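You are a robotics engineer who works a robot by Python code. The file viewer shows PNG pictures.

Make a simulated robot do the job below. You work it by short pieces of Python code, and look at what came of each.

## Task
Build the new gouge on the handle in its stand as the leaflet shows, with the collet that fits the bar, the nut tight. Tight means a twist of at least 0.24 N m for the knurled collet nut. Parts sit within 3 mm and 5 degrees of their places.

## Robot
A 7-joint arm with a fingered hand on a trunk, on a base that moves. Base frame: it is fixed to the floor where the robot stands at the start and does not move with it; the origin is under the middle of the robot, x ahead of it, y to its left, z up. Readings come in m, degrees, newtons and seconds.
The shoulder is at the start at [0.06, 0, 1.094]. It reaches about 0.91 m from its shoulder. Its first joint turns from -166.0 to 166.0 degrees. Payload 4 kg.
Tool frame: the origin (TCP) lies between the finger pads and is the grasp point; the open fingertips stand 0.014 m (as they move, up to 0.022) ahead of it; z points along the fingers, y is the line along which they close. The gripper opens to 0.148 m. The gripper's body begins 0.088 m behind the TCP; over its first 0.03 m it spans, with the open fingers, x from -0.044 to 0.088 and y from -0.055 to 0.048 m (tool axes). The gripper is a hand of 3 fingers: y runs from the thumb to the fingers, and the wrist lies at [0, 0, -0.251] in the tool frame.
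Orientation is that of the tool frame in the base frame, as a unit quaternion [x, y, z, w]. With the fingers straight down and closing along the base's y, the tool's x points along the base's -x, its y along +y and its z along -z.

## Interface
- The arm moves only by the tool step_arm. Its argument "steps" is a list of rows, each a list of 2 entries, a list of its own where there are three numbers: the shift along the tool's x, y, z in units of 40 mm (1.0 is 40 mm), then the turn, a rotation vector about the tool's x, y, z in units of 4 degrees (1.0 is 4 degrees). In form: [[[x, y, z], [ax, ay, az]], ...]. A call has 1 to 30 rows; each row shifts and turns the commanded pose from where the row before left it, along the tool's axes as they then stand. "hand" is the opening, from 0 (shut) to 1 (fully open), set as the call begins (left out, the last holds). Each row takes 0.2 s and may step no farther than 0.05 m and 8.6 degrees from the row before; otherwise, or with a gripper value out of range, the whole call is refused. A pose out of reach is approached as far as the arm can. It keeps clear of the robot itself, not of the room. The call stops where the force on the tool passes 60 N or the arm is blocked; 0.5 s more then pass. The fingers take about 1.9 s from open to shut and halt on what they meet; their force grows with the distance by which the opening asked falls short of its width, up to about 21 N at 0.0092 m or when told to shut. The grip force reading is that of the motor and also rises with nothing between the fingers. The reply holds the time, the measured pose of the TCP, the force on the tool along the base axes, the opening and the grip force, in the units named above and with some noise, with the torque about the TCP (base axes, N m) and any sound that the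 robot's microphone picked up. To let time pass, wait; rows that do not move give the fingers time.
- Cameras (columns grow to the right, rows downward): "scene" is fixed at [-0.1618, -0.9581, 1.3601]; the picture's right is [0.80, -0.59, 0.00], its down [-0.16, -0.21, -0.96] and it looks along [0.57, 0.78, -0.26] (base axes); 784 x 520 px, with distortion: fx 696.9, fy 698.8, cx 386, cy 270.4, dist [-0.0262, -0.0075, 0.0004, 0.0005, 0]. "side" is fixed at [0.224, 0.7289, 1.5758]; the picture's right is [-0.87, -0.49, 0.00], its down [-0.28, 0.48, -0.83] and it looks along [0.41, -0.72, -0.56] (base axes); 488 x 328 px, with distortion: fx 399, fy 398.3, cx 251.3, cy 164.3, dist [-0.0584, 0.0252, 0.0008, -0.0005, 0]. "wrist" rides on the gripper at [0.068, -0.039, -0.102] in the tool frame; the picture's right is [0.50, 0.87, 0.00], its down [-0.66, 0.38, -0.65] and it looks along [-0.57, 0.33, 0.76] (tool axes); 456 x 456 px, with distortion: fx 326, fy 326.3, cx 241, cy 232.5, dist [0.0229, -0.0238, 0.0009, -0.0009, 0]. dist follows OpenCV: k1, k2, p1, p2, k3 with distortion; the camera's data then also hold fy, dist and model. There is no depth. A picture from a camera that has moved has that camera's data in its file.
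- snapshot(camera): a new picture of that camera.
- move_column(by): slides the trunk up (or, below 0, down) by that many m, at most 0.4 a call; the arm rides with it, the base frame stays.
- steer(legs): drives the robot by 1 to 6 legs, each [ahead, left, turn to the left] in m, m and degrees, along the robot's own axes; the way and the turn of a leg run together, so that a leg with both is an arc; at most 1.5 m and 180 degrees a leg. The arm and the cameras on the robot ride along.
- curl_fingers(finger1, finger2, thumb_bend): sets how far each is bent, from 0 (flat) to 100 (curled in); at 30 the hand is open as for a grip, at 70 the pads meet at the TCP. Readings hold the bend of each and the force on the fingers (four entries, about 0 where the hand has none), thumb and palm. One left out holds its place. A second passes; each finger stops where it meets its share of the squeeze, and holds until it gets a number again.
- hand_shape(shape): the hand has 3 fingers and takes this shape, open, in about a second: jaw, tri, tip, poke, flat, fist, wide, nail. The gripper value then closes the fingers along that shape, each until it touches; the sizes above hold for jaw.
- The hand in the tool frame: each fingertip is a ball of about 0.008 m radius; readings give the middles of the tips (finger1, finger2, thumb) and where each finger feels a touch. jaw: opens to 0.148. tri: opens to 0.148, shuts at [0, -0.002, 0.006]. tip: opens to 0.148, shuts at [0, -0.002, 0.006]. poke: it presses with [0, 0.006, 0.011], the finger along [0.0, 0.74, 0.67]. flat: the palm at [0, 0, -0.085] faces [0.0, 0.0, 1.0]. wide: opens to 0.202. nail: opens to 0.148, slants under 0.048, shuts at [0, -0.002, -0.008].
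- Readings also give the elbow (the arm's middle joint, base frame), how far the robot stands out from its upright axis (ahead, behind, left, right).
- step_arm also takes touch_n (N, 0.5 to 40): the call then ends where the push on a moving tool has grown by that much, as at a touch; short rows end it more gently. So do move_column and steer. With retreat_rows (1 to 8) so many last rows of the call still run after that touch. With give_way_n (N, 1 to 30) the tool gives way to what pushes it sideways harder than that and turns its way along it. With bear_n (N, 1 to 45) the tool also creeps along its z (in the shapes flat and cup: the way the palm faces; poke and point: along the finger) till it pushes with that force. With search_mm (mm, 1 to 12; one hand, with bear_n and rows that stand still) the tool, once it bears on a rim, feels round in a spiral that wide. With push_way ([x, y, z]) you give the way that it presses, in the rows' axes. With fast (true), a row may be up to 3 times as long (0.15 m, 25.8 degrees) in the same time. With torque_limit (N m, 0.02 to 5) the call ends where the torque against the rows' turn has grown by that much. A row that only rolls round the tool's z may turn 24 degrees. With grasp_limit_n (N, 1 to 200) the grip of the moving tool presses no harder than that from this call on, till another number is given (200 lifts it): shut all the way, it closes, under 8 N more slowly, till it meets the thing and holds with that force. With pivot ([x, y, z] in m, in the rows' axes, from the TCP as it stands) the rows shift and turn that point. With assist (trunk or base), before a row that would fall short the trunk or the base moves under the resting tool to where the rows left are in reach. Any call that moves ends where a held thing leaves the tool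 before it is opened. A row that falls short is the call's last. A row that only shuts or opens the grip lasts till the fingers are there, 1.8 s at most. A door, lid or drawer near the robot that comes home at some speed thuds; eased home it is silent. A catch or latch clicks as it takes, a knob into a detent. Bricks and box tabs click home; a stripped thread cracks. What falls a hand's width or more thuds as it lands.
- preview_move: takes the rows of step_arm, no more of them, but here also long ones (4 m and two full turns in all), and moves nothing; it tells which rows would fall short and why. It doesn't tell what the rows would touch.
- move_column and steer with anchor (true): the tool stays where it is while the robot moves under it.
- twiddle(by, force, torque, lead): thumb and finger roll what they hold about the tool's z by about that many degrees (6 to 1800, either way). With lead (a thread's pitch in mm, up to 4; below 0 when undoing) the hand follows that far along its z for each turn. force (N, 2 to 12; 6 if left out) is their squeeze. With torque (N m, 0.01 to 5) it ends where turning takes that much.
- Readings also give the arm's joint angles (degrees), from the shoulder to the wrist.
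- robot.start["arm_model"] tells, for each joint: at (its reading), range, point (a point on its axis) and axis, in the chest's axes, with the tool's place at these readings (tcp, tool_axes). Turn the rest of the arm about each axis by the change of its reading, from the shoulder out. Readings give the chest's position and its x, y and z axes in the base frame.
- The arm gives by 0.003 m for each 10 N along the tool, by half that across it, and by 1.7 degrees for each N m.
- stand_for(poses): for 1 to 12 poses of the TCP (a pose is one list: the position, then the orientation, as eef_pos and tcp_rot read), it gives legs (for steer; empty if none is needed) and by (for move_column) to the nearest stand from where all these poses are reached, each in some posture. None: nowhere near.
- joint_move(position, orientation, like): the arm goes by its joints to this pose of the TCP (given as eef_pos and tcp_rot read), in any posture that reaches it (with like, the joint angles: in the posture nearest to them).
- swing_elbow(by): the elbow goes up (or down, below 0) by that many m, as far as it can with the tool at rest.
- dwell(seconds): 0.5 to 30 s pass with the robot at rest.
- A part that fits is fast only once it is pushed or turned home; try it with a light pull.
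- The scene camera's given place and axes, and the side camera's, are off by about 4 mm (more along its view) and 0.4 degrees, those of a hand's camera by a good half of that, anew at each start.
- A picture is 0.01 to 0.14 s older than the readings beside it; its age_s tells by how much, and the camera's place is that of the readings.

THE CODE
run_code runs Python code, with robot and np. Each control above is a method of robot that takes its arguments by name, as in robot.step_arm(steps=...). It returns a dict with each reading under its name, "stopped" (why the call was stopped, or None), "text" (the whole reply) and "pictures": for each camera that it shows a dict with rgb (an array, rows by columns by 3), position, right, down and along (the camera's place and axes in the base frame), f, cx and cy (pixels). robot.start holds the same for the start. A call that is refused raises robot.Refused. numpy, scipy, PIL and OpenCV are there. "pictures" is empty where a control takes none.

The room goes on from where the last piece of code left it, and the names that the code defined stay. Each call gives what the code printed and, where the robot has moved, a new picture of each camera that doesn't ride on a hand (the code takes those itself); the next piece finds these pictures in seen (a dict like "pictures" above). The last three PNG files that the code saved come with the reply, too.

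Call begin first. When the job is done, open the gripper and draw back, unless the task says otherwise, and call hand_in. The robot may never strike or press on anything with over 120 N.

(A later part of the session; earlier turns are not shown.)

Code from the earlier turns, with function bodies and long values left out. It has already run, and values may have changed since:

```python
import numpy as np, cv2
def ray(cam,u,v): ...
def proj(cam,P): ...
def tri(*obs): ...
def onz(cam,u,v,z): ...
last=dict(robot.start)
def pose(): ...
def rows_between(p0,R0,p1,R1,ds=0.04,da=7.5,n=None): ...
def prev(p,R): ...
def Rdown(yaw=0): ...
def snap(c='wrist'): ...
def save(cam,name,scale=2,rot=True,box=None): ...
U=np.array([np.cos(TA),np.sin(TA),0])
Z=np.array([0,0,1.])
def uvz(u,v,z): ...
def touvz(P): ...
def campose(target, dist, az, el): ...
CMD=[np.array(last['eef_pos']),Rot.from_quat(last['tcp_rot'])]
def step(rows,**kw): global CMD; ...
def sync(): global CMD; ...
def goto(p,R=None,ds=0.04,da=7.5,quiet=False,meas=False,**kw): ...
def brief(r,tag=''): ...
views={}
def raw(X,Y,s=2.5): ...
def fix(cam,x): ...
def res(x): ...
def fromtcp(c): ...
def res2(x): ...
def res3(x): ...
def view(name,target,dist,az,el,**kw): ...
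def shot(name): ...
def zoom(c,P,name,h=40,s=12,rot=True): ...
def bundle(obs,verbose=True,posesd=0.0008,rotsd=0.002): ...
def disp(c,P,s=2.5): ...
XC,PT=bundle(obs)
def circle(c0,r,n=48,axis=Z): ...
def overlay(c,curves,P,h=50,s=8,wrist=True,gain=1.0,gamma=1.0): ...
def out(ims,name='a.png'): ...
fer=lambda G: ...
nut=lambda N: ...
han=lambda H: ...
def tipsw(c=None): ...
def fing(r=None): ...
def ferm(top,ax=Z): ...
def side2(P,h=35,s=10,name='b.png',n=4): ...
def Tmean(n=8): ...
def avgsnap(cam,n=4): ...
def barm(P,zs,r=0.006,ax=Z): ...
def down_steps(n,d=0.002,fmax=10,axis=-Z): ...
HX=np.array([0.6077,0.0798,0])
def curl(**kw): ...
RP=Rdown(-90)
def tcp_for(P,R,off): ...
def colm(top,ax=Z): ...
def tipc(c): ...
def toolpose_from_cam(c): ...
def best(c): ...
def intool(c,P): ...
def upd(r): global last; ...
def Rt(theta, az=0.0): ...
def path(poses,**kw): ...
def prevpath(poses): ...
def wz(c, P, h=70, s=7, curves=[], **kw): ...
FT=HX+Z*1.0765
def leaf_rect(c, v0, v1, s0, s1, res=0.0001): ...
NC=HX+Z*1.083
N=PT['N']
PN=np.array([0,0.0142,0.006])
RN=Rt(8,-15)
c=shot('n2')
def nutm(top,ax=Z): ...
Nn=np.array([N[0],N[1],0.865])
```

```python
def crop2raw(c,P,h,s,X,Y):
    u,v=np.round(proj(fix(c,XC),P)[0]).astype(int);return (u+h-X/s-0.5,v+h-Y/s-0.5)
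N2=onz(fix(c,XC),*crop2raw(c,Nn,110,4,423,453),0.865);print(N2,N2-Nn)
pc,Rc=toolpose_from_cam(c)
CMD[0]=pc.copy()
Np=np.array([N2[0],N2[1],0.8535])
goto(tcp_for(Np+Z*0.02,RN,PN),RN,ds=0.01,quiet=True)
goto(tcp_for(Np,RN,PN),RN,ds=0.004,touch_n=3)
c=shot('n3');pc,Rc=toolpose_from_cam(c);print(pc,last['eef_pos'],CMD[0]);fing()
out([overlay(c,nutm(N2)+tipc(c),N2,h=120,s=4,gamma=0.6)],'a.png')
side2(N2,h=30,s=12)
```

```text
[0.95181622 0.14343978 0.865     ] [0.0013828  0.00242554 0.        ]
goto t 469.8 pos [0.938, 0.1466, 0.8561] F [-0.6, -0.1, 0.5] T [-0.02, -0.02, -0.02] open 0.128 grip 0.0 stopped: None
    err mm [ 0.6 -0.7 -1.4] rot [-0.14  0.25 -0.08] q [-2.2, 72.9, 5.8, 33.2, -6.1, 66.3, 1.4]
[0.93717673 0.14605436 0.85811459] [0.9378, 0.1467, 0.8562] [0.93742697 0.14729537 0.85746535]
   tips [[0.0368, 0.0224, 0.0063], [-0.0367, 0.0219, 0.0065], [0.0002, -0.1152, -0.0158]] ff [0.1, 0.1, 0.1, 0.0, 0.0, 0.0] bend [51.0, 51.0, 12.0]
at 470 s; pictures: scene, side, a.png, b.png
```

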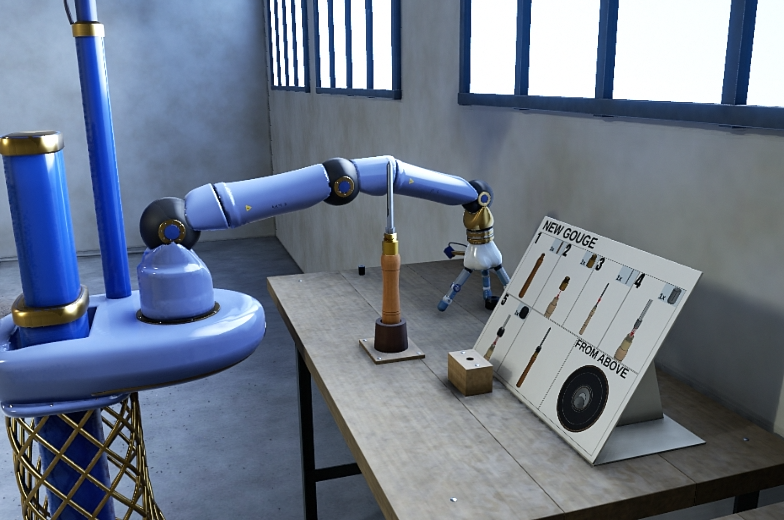

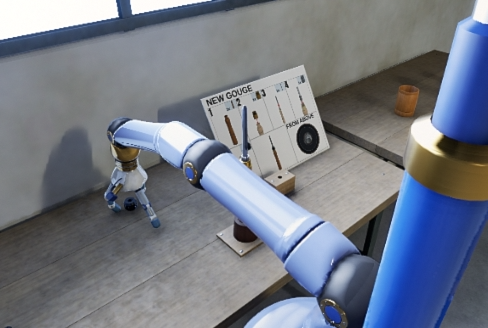

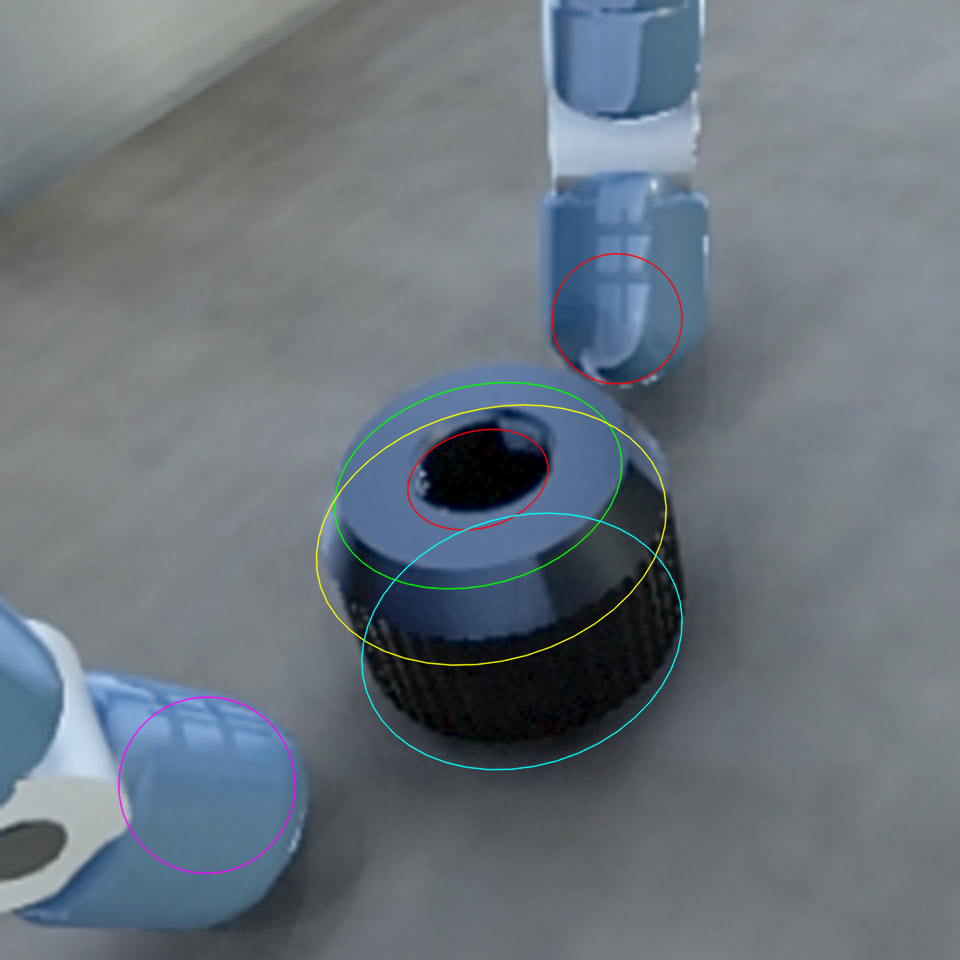

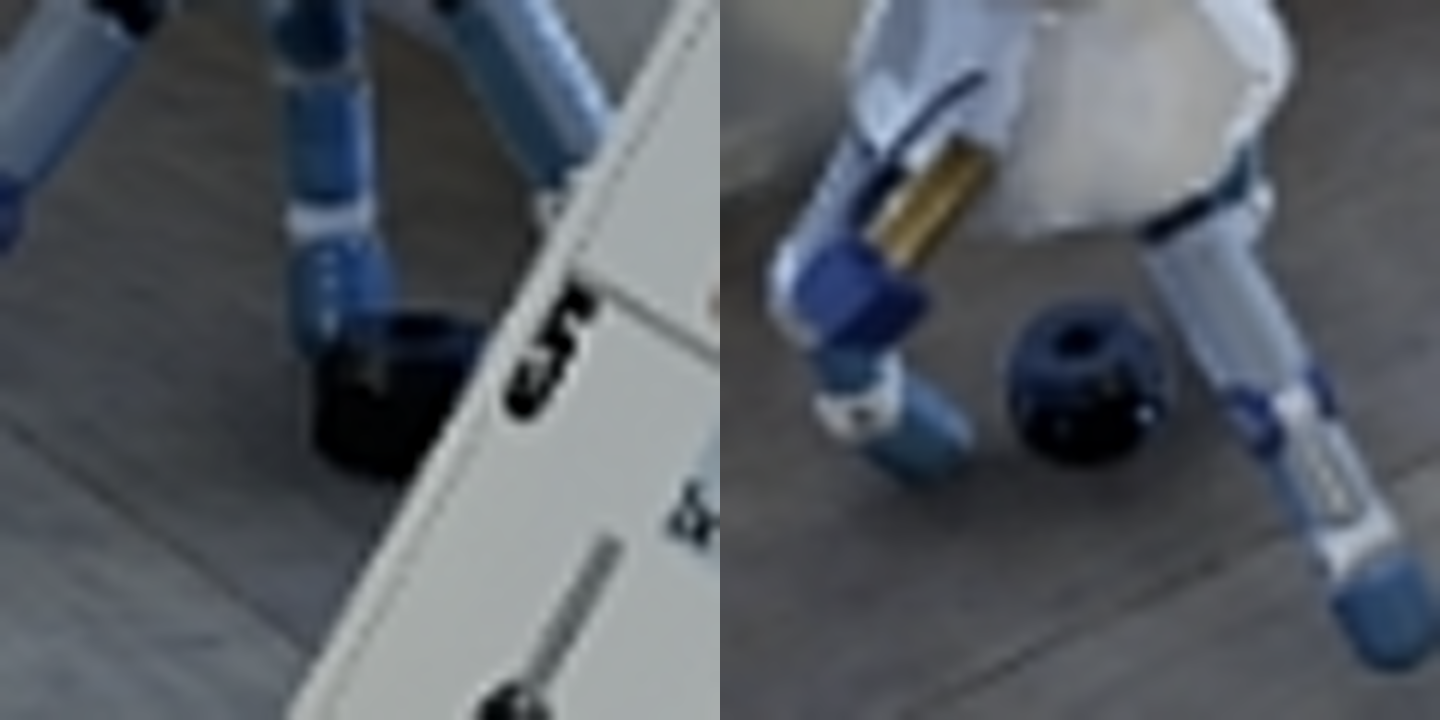

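```python
N3=onz(fix(c,XC),*crop2raw(c,N2,120,4,482,461),0.865+0.001);print(N3,(Rc.inv().apply(N3-Z*0.0115-pc)*1000).round(1))
d=N3-Z*0.0115-(pc+Rc.apply(PN));print(d*1000)
goto(CMD[0]+[d[0],d[1],0.0],quiet=True)
for b in (55,57,58.5,60,63):
    r=curl(finger1=b,finger2=b);r=upd(robot.dwell(seconds=0.5));print(b,r['bend'],r['fingertips'][:2],r['finger forces'],r.get('touch'),r['mean force'])
    if min(r['finger forces'][:2])>5:break
c=shot('n4');pc,Rc=toolpose_from_cam(c)
out([overlay(c,nutm(N3)+tipc(c),N3,h=120,s=4,gamma=0.6)],'a.png')
```

```text
[0.95165181 0.14207121 0.866     ] [-0.1 14.4  5.6]
[ 0.10084052 -0.10804049  0.38601821]
55 [55.0, 55.0, 14.0] [[0.0313, 0.018, 0.0063], [-0.031, 0.0178, 0.0066]] [0.0, 0.1, 0.1, 0.0, 0.0, 0.0] None [-0.07, 0.13, 0.0]
57 [56.0, 56.0, 14.0] [[0.0288, 0.0166, 0.0058], [-0.0289, 0.0174, 0.0056]] [0.0, 0.0, 0.0, 0.0, 0.0, 0.1] None [-0.06, 0.24, -0.13]
58.5 [58.0, 58.0, 22.0] [[0.0257, 0.0146, 0.0053], [-0.0259, 0.0156, 0.0055]] [0.1, 0.1, 0.0, 0.0, 0.0, 0.0] None [-0.13, 0.35, 0.13]
60 [60.0, 60.0, 10.0] [[0.0242, 0.0129, 0.0063], [-0.0233, 0.012, 0.0055]] [5.3, 5.2, 0.0, 0.0, 0.1, 0.0] [[0.0171, 0.0123, 0.0063], [-0.0171, 0.0141, 0.006], None] [-0.32, -0.13, 0.06]
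at 477 s; pictures: scene, side, a.png
```

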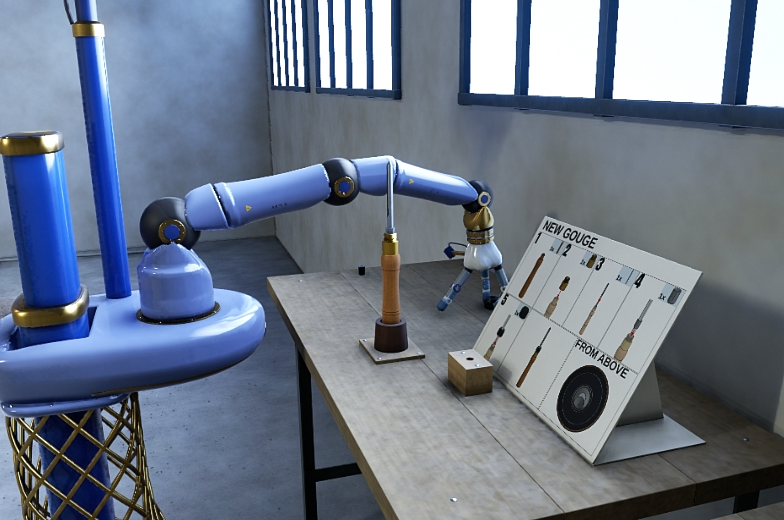

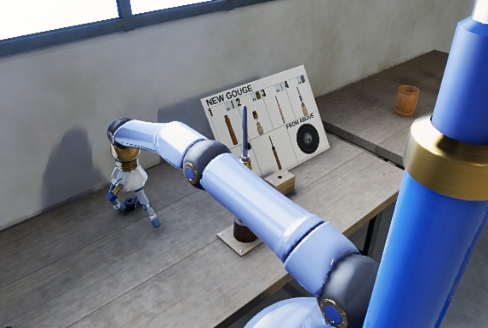

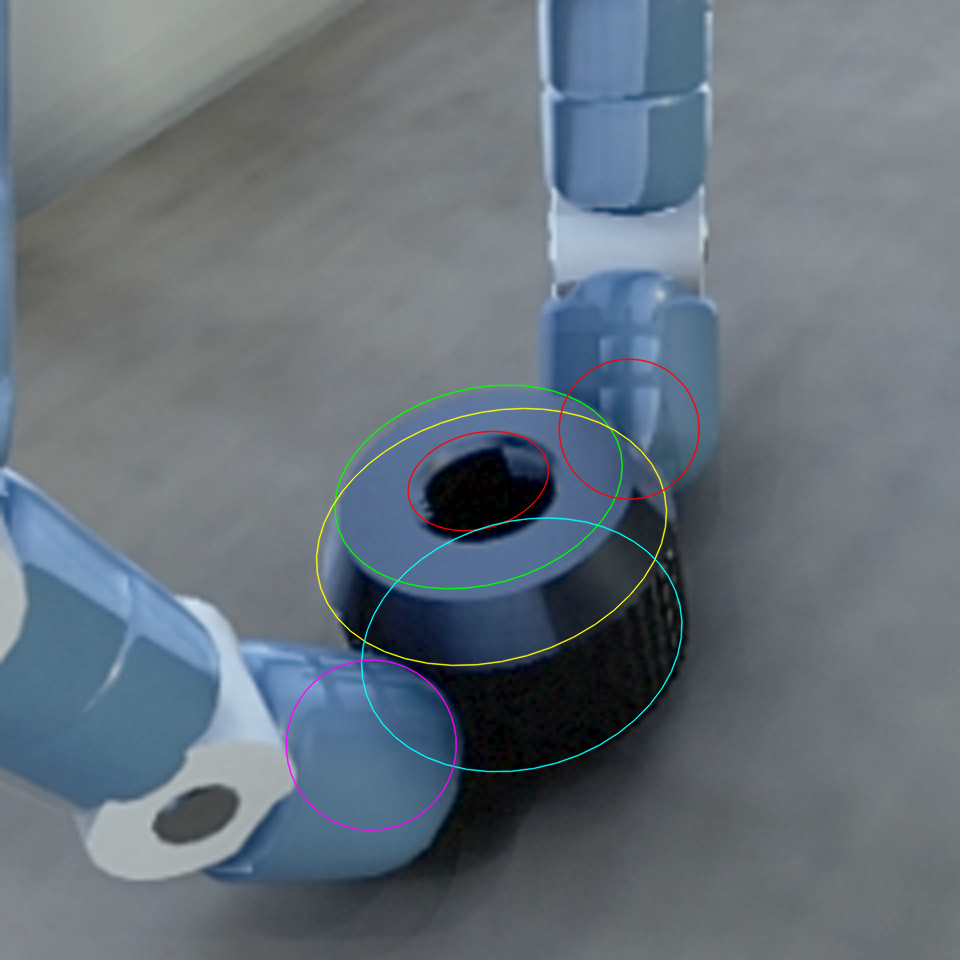

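```python
r=curl(finger1=61.5,finger2=61.5);r=upd(robot.dwell(seconds=0.5));fing();print(r.get('touch'),r['mean force'])
c0=shot('n5');pc,Rc=toolpose_from_cam(c0)
NT=Rc.inv().apply(N3-Z*0.0005-pc)+[0.0003,-0.0008,0];NA=Rc.inv().apply(Z)
goto(CMD[0]+[0,0,0.008],ds=0.003,quiet=True)
c1=shot('n6');brief(last);fing()
upd(robot.dwell(seconds=6))
c2=shot('n7');brief(last);fing()
def nut_in(c): 
    pc,Rc=toolpose_from_cam(c);return nutm(pc+Rc.apply(NT),Rc.apply(NA))
out([overlay(c,nut_in(c),intool(c,NT),h=75,s=4,gamma=0.6) for c in (c0,c1,c2)],'a.png')
side2(N2,h=30,s=12)
```

```text
tips [[0.0234, 0.0123, 0.0071], [-0.0225, 0.0135, 0.0069], [-0.0007, -0.1164, -0.0173]] ff [8.6, 8.0, 0.0, 0.0, 0.0, 0.1] bend [60.0, 60.0, 12.0]
[[0.0179, 0.0115, 0.0068], [-0.0182, 0.0143, 0.0077], None] [0.17, 0.59, 2.16]
 t 480.5 pos [0.9369, 0.1484, 0.8646] F [-0.4, -0.2, -0.4] T [0.02, 0.02, 0.0] open 0.1182 grip 6.8 stopped: None
    touch : [[0.0183, 0.0132, 0.0055], [-0.0179, 0.0148, 0.0062], None]
    mean force : [0.1, 0.18, -1.14]
   tips [[0.0226, 0.0134, 0.0056], [-0.0227, 0.014, 0.0068], [-0.0007, -0.1164, -0.0173]] ff [6.9, 6.8, 0.1, 0.0, 0.1, 0.0] bend [60.0, 60.0, 13.0]
 t 487.0 pos [0.9369, 0.1484, 0.8646] F [0.2, -0.1, -1.1] T [0.02, 0.0, 0.01] open 0.1182 grip 7.3 stopped: None
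    touch : [[0.0179, 0.0127, 0.0061], [-0.018, 0.0154, 0.0059], None]
    mean force : [-0.15, 0.08, -0.78]
   tips [[0.0226, 0.0134, 0.0056], [-0.0227, 0.014, 0.0068], [-0.0007, -0.1164, -0.0173]] ff [6.9, 6.9, 0.0, 0.1, 0.0, 0.1] bend [60.0, 60.0, 14.0]
at 487 s; pictures: scene, side, a.png, b.png
```

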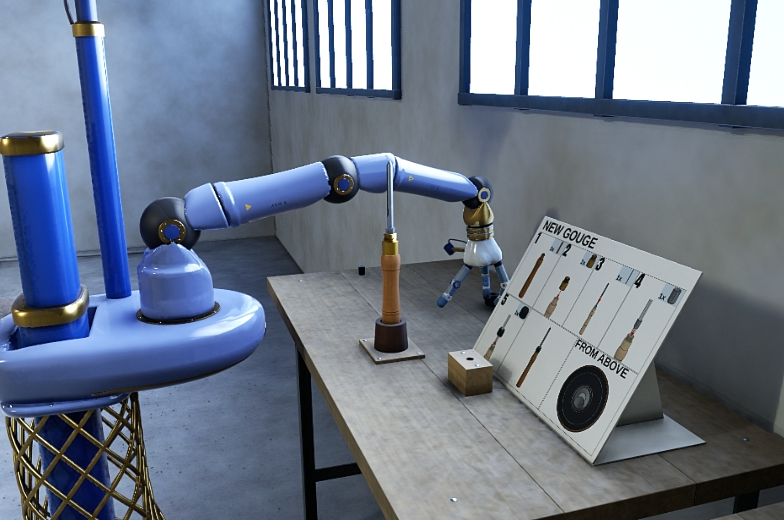

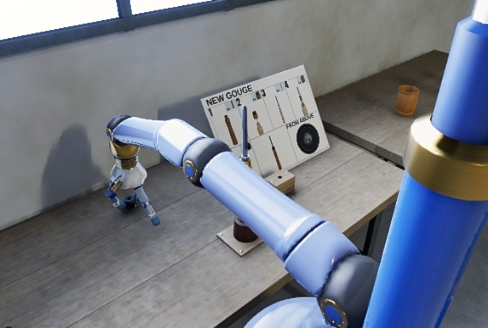

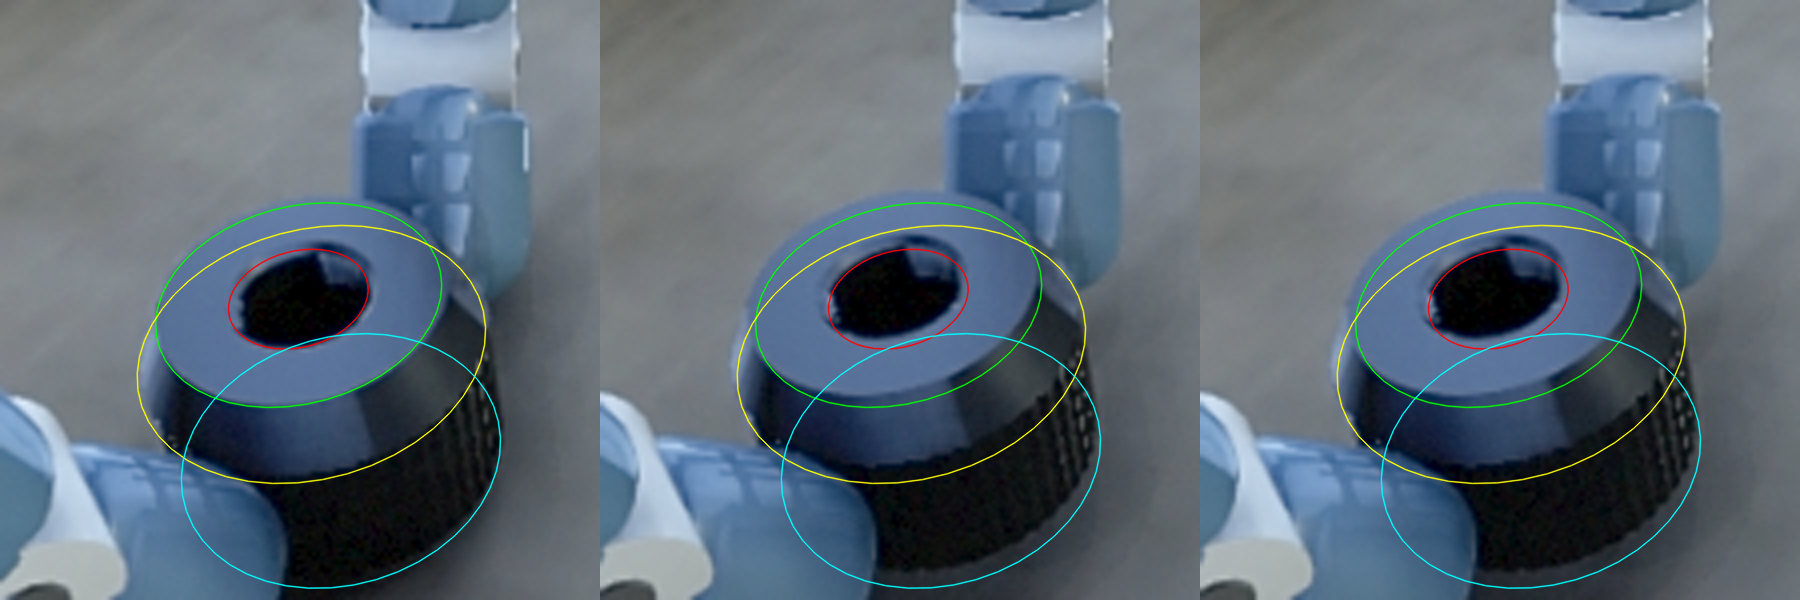

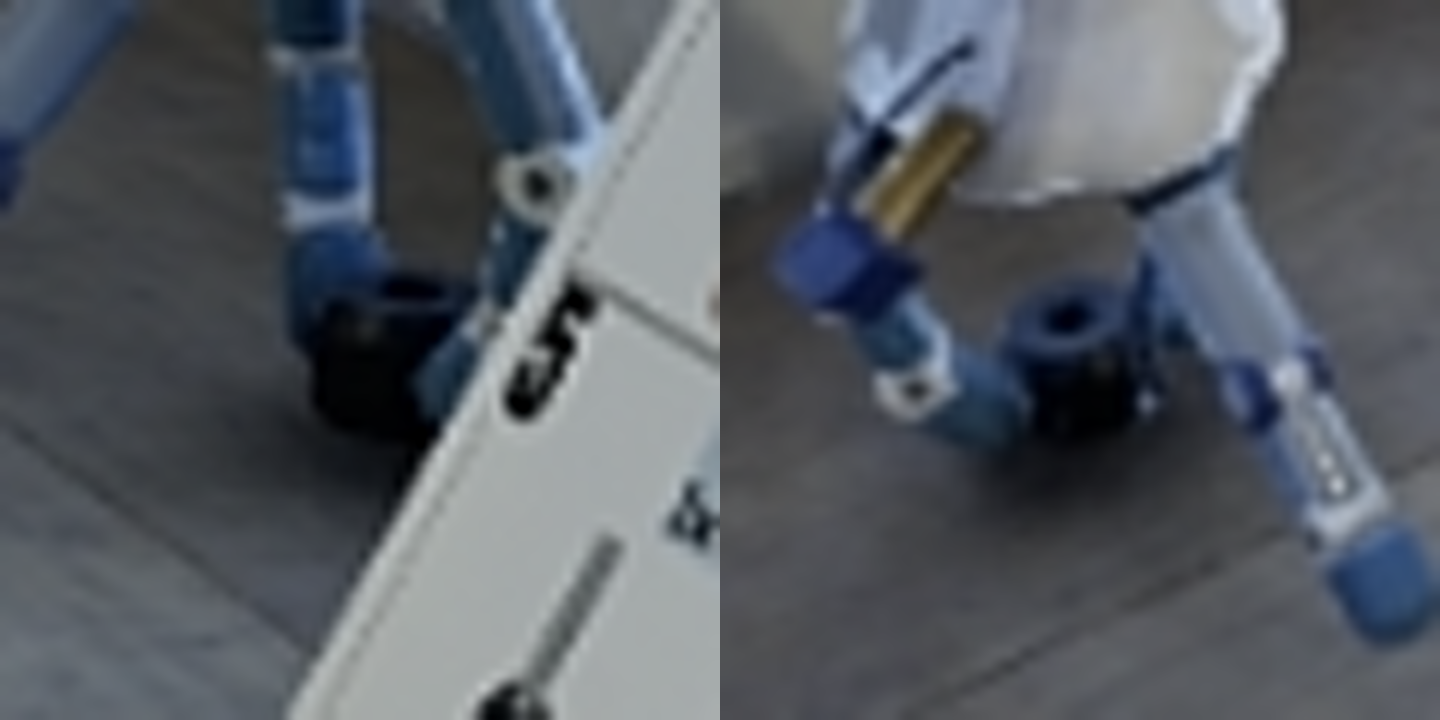

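```python
NT=NT+np.array([0,0.0008,-0.001])
goto(CMD[0]+Z*0.03-U*0.01,ds=0.01,quiet=True)
goto(uvz(0.65,0.44,1.02),ds=0.015,quiet=True);fing()
goto(uvz(0.56,0.42,1.275),ds=0.02,quiet=True);fing()
HX=np.array([0.6085,0.0795,0])
goto(tcp_for(HX+Z*1.268,RN,NT),ds=0.012,quiet=True)
goto(tcp_for(HX+Z*1.243,RN,NT),ds=0.006)
c=shot('n8');fing();print(best(c),CMD[0])
out([overlay(c,nut_in(c)+barm(HX,[1.17,1.203]),HX+Z*1.215,h=100,s=5,gamma=0.7)],'a.png')
side2(HX+Z*1.22,h=25,s=14)
```

```text
tips [[0.0226, 0.0134, 0.0056], [-0.0227, 0.014, 0.0068], [-0.0007, -0.1164, -0.0173]] ff [6.9, 6.8, 0.0, 0.0, 0.0, 0.0] bend [60.0, 60.0, 15.0]
   tips [[0.0226, 0.0134, 0.0056], [-0.0227, 0.014, 0.0068], [-0.0007, -0.1164, -0.0173]] ff [6.9, 6.8, 0.0, 0.0, 0.0, 0.1] bend [60.0, 60.0, 15.0]
goto t 499.3 pos [0.5946, 0.0807, 1.234] F [0.1, -0.6, -1.2] T [0.0, 0.04, -0.01] open 0.1181 grip 6.3 stopped: None
    touch : [[0.0182, 0.0134, 0.0063], [-0.0177, 0.0154, 0.0061], None]
    err mm [ 0.4 -2.6 -1.2] rot [-0.16  0.09 -0.08] q [18.4, 2.6, -2.4, 84.5, 3.4, 85.7, -25.2]
   tips [[0.0226, 0.0134, 0.0056], [-0.0227, 0.014, 0.0068], [-0.0007, -0.1164, -0.0173]] ff [6.9, 6.8, 0.1, 0.0, 0.1, 0.1] bend [60.0, 60.0, 15.0]
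[0.5941912  0.08063895 1.23455844] [0.59415966 0.08325942 1.23520669]
at 500 s; pictures: scene, side, a.png, b.png
```

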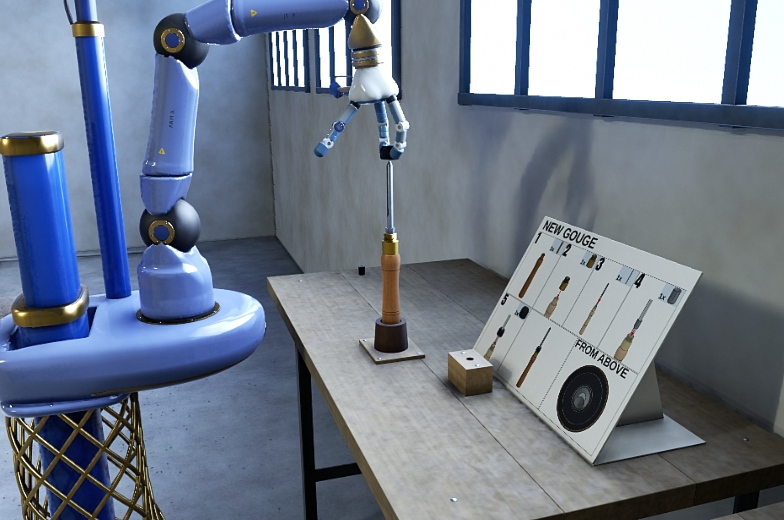

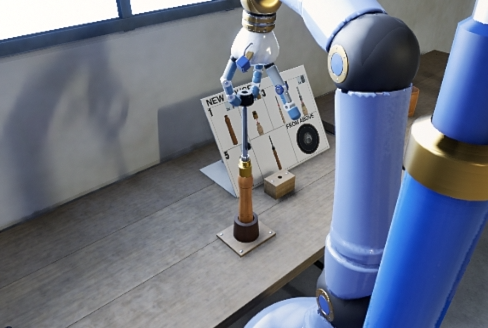

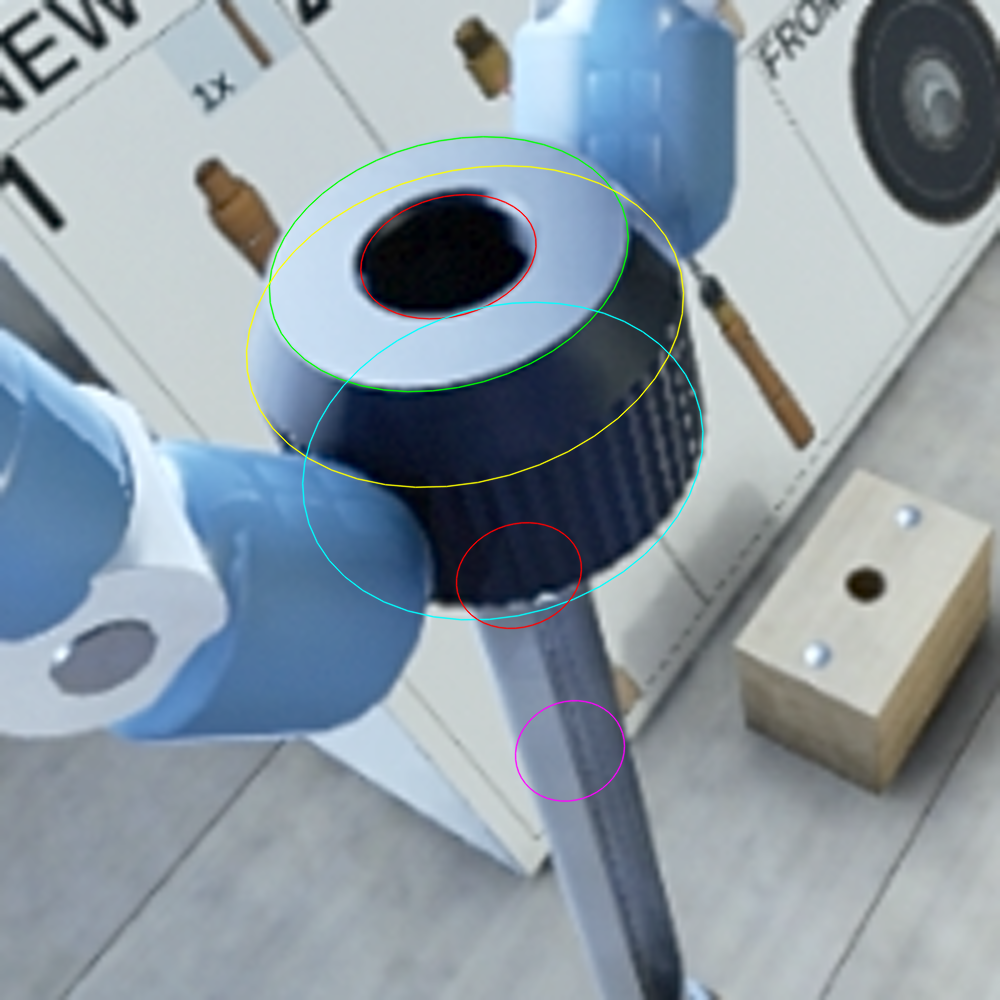

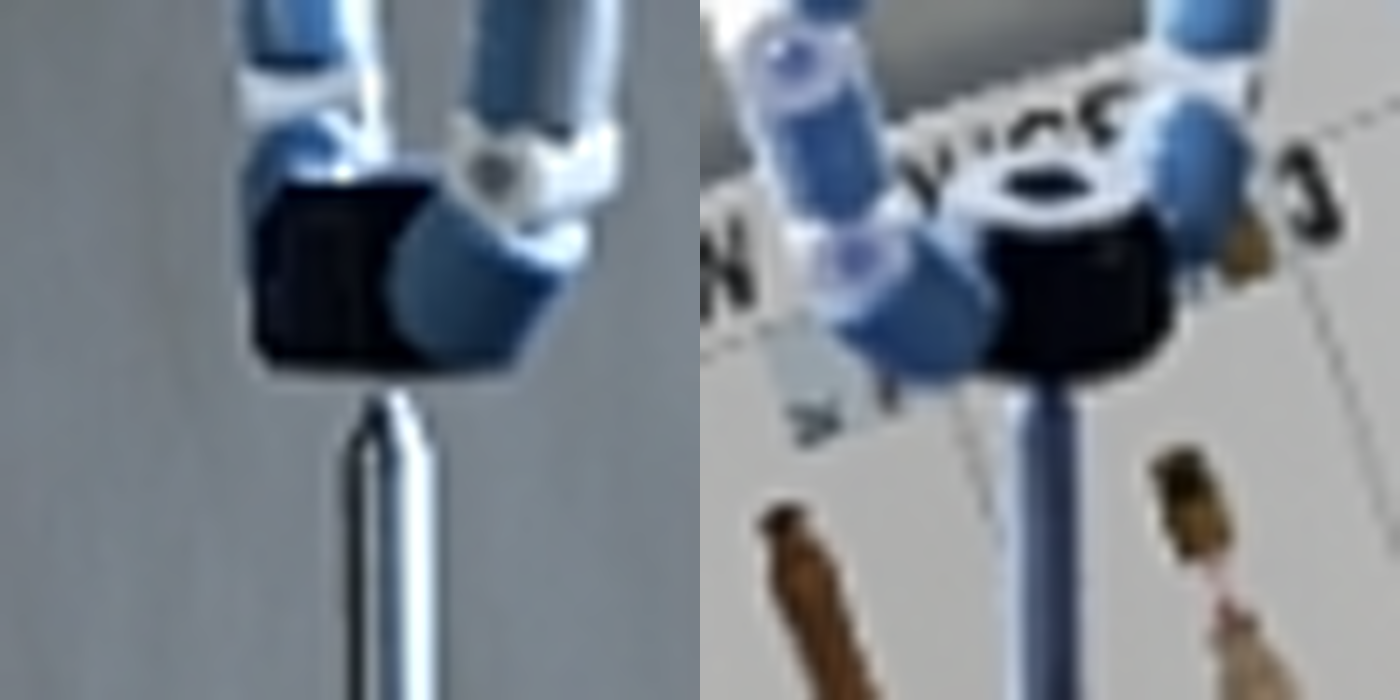

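```python
r=goto(CMD[0]+[0,0.0005,-0.036],ds=0.002,touch_n=2);fing()
if not r['stopped']:
    r=goto(CMD[0]+[0,0.001,-0.032],ds=0.004,touch_n=3);fing()
c=shot('n9');print(best(c),CMD[0])
out([overlay(c,nut_in(c)+barm(HX,[1.12,1.203]),HX+Z*1.17,h=110,s=4,gamma=0.7)],'a.png')
side2(HX+Z*1.16,h=50,s=7)
```

```text
goto t 504.1 pos [0.5941, 0.0819, 1.1976] F [-0.2, 0.7, -1.3] T [0.02, 0.05, -0.02] open 0.118 grip 6.6 stopped: None
    touch : [[0.018, 0.0118, 0.0059], [-0.0184, 0.0139, 0.0061], None]
    err mm [-0.1 -1.9 -1.6] rot [-0.16  0.09 -0.08] q [18.2, 1.8, -2.5, 91.7, 3.4, 79.2, -25.4]
   tips [[0.0226, 0.0134, 0.0056], [-0.0227, 0.014, 0.0068], [-0.0007, -0.1164, -0.0173]] ff [7.0, 6.7, 0.0, 0.0, 0.0, 0.1] bend [60.0, 60.0, 16.0]
goto t 506.3 pos [0.5935, 0.0825, 1.1666] F [-0.1, 0.5, -1.5] T [0.0, 0.01, 0.02] open 0.118 grip 6.9 stopped: None
    touch : [[0.0178, 0.0119, 0.0052], [-0.0178, 0.0149, 0.006], None]
    err mm [-0.7 -2.3 -0.6] rot [-0.16  0.09 -0.08] q [18.2, 1.6, -2.6, 97.6, 3.5, 73.5, -25.8]
   tips [[0.0226, 0.0134, 0.0056], [-0.0227, 0.014, 0.0068], [-0.0007, -0.1164, -0.0173]] ff [6.9, 6.7, 0.0, 0.1, 0.1, 0.0] bend [60.0, 60.0, 16.0]
[0.59313521 0.08200766 1.1666216 ] [0.59415966 0.08475942 1.16720669]
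at 507 s; pictures: scene, side, a.png, b.png
```

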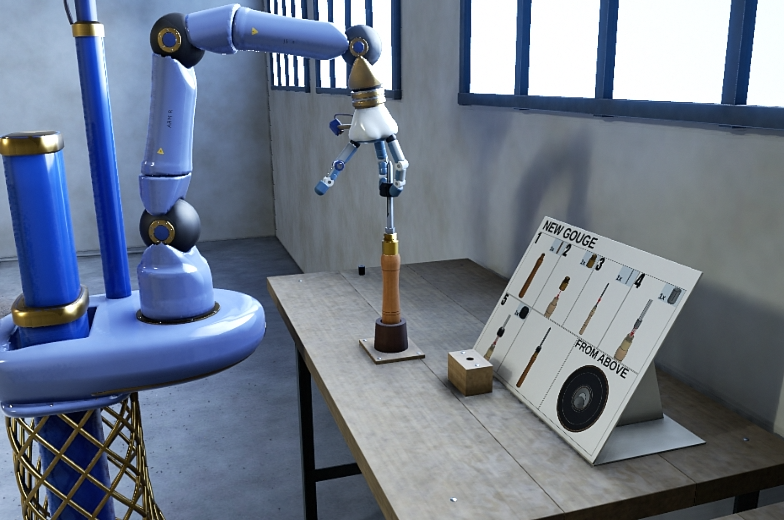

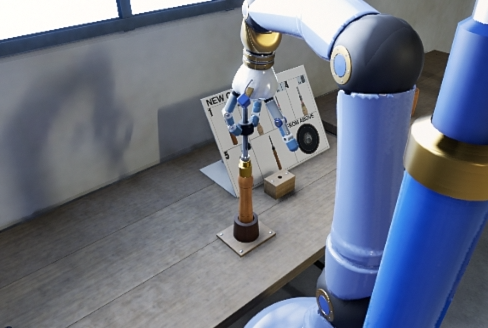

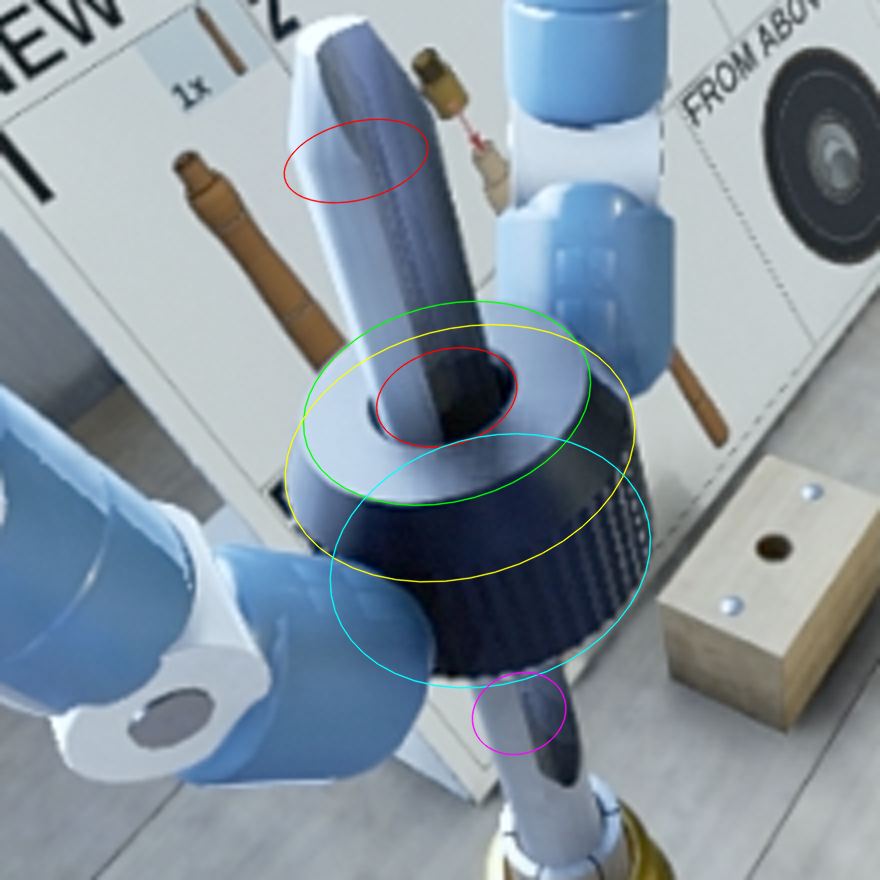

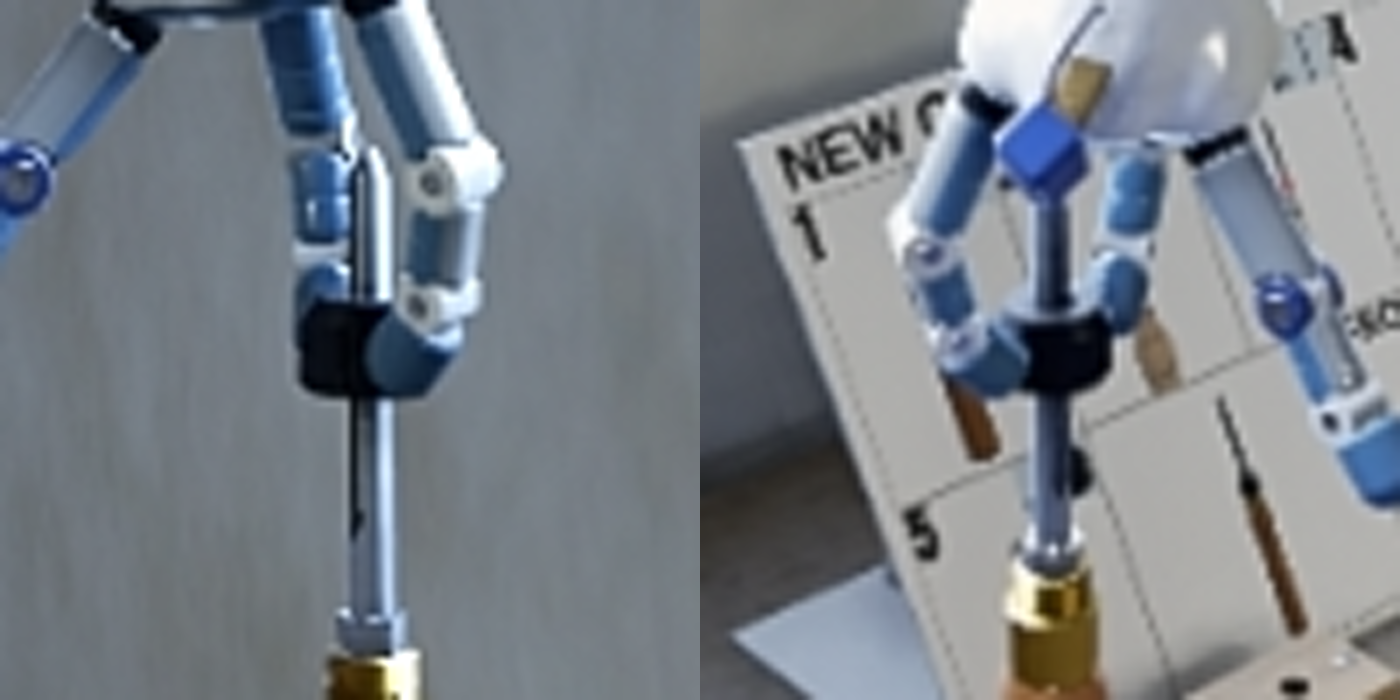

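```python
CMD[0]=best(c)
PIV=np.array([0,0.0137,0.006])
pv=CMD[0]+CMD[1].apply(PIV);print(pv)
def seq(ths,az,pv,dx=0):
    return [(tcp_for(pv,Rt(t,az),PIV),Rt(t,az)) for t in ths]
r=path(seq(np.arange(10,31,2),-15,pv),touch_n=4);brief(r);fing()
s30=avgsnap('scene')
r=path(seq(np.arange(32,51,2),-15,pv),touch_n=4);brief(r);fing()
c=shot('n10');s50=avgsnap('scene')
out([wz(c,pv,h=90,s=5,gamma=0.7)],'a.png')
out([overlay(k,[],HX+Z*1.14,h=50,s=7,wrist=False,gamma=0.8) for k in (s30,s50)],'b.png')
```

```text
[0.6070462  0.07828022 1.16258667]
 t 509.4 pos [0.5932, 0.0814, 1.1601] F [0.8, 0.9, -0.8] T [0.04, 0.03, 0.0] open 0.1175 grip 6.6 stopped: None
    touch : [[0.0179, 0.0127, 0.0062], [-0.0185, 0.0146, 0.0064], None]
   tips [[0.0226, 0.0134, 0.0056], [-0.0227, 0.014, 0.0068], [-0.0007, -0.1164, -0.0173]] ff [6.8, 6.8, 0.1, 0.0, 0.0, 0.1] bend [60.0, 60.0, 16.0]
 t 511.8 pos [0.5934, 0.0831, 1.1564] F [-0.5, 1.1, -0.7] T [0.02, 0.01, 0.0] open 0.1176 grip 6.7 stopped: None
    touch : [[0.018, 0.0121, 0.0064], [-0.0181, 0.0141, 0.0064], None]
   tips [[0.0231, 0.0113, 0.0065], [-0.0227, 0.014, 0.0068], [-0.0007, -0.1164, -0.0173]] ff [6.9, 7.0, 0.0, 0.0, 0.0, 0.0] bend [60.0, 60.0, 16.0]
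at 512 s; pictures: scene, side, a.png, b.png
```

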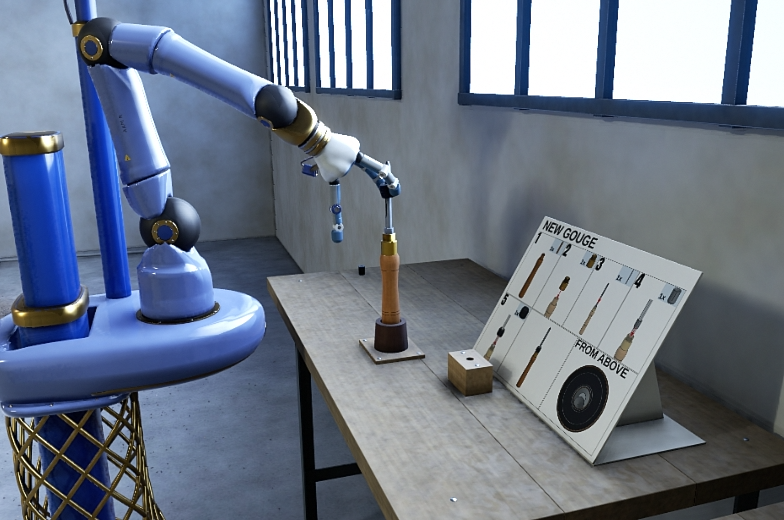

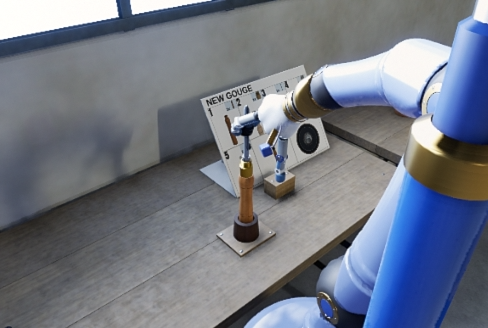

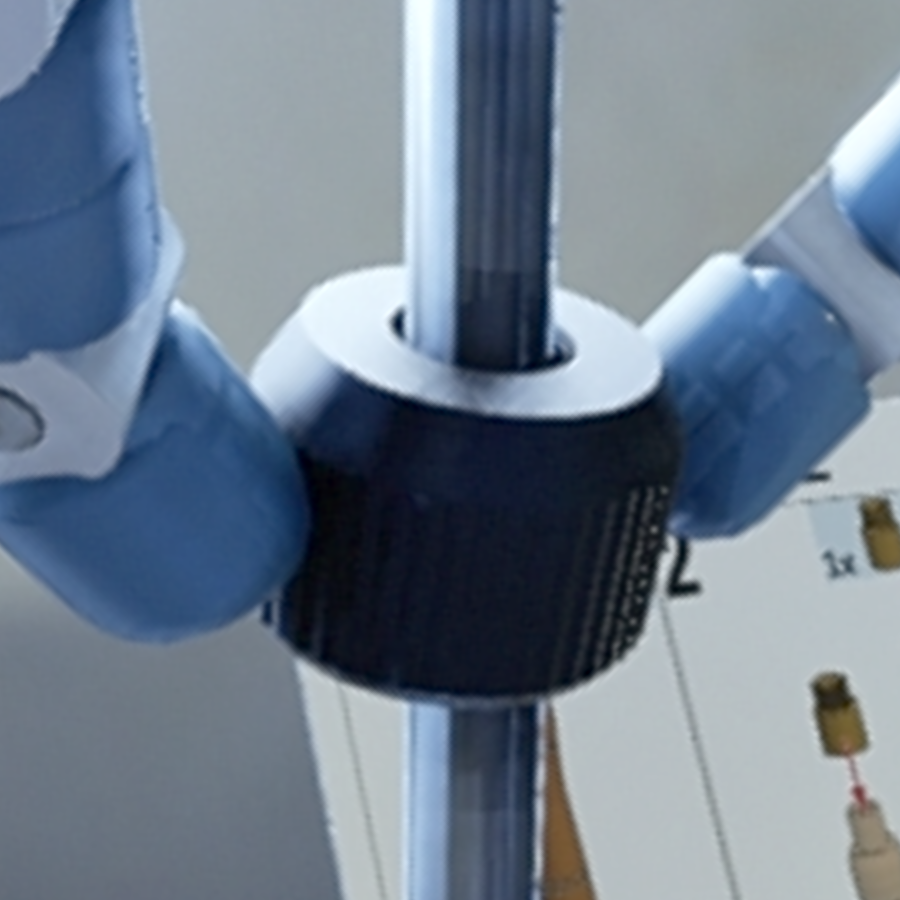

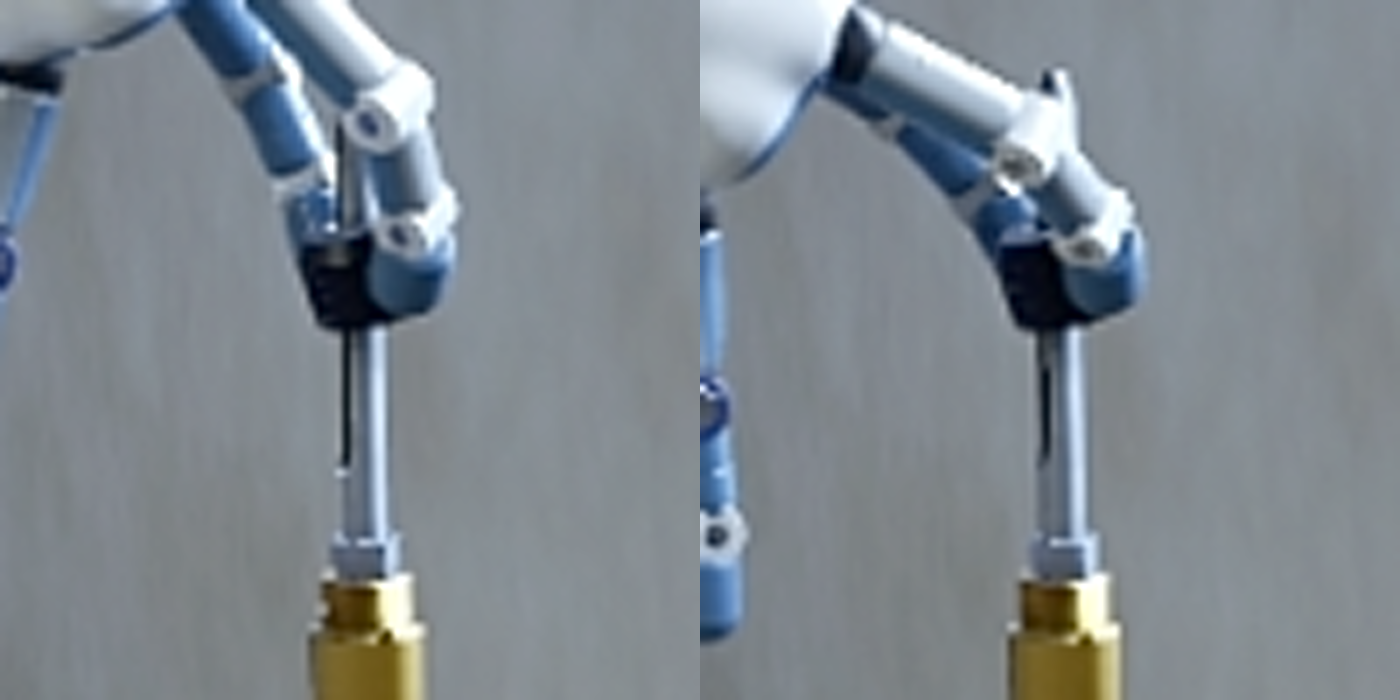

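```python
r=path(seq(np.arange(48,36,-2).tolist()+[37],-15,pv),touch_n=4);brief(r);fing()
pv=np.array([0.6085,0.0790,1.104])
r=goto(tcp_for(pv,Rt(37,-15),PIV),Rt(37,-15),ds=0.004,touch_n=3);fing()
c=shot('n11');print(best(c)-CMD[0])
pc,Rc=toolpose_from_cam(c);pp=pc+Rc.apply(PIV)
out([wz(c,pv,h=90,s=5,gamma=0.7),wz(c,pv,h=90,s=5,gamma=0.7,curves=nutm(pp+Z*0.0115))],'a.png')
side2(HX+Z*1.1,h=35,s=10)
```

```text
t 514.1 pos [0.5946, 0.0832, 1.1594] F [-0.3, 0.0, -1.0] T [-0.02, -0.01, 0.01] open 0.1172 grip 6.6 stopped: None
    touch : [[0.0174, 0.0115, 0.0059], [-0.0179, 0.0137, 0.0066], None]
   tips [[0.0231, 0.0113, 0.0065], [-0.0227, 0.014, 0.0068], [-0.0007, -0.1164, -0.0173]] ff [7.1, 6.9, 0.1, 0.0, 0.0, 0.1] bend [60.0, 60.0, 16.0]
goto t 517.4 pos [0.5949, 0.0846, 1.0997] F [0.3, 0.4, 0.1] T [-0.01, 0.0, 0.02] open 0.1172 grip 6.7 stopped: None
    touch : [[0.0176, 0.0121, 0.006], [-0.0182, 0.0141, 0.0063], None]
    err mm [ 0.5  1.8 -0.8] rot [-0.12 -0.27 -0.11] q [16.6, -11.1, -12.3, 131.3, 33.8, 32.0, -58.4]
   tips [[0.0231, 0.0113, 0.0065], [-0.0227, 0.014, 0.0068], [-0.0007, -0.1164, -0.0173]] ff [7.1, 7.1, 0.1, 0.1, 0.0, 0.0] bend [60.0, 60.0, 16.0]
[ 0.00028458  0.0014513  -0.00052965]
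at 518 s; pictures: scene, side, a.png, b.png
```

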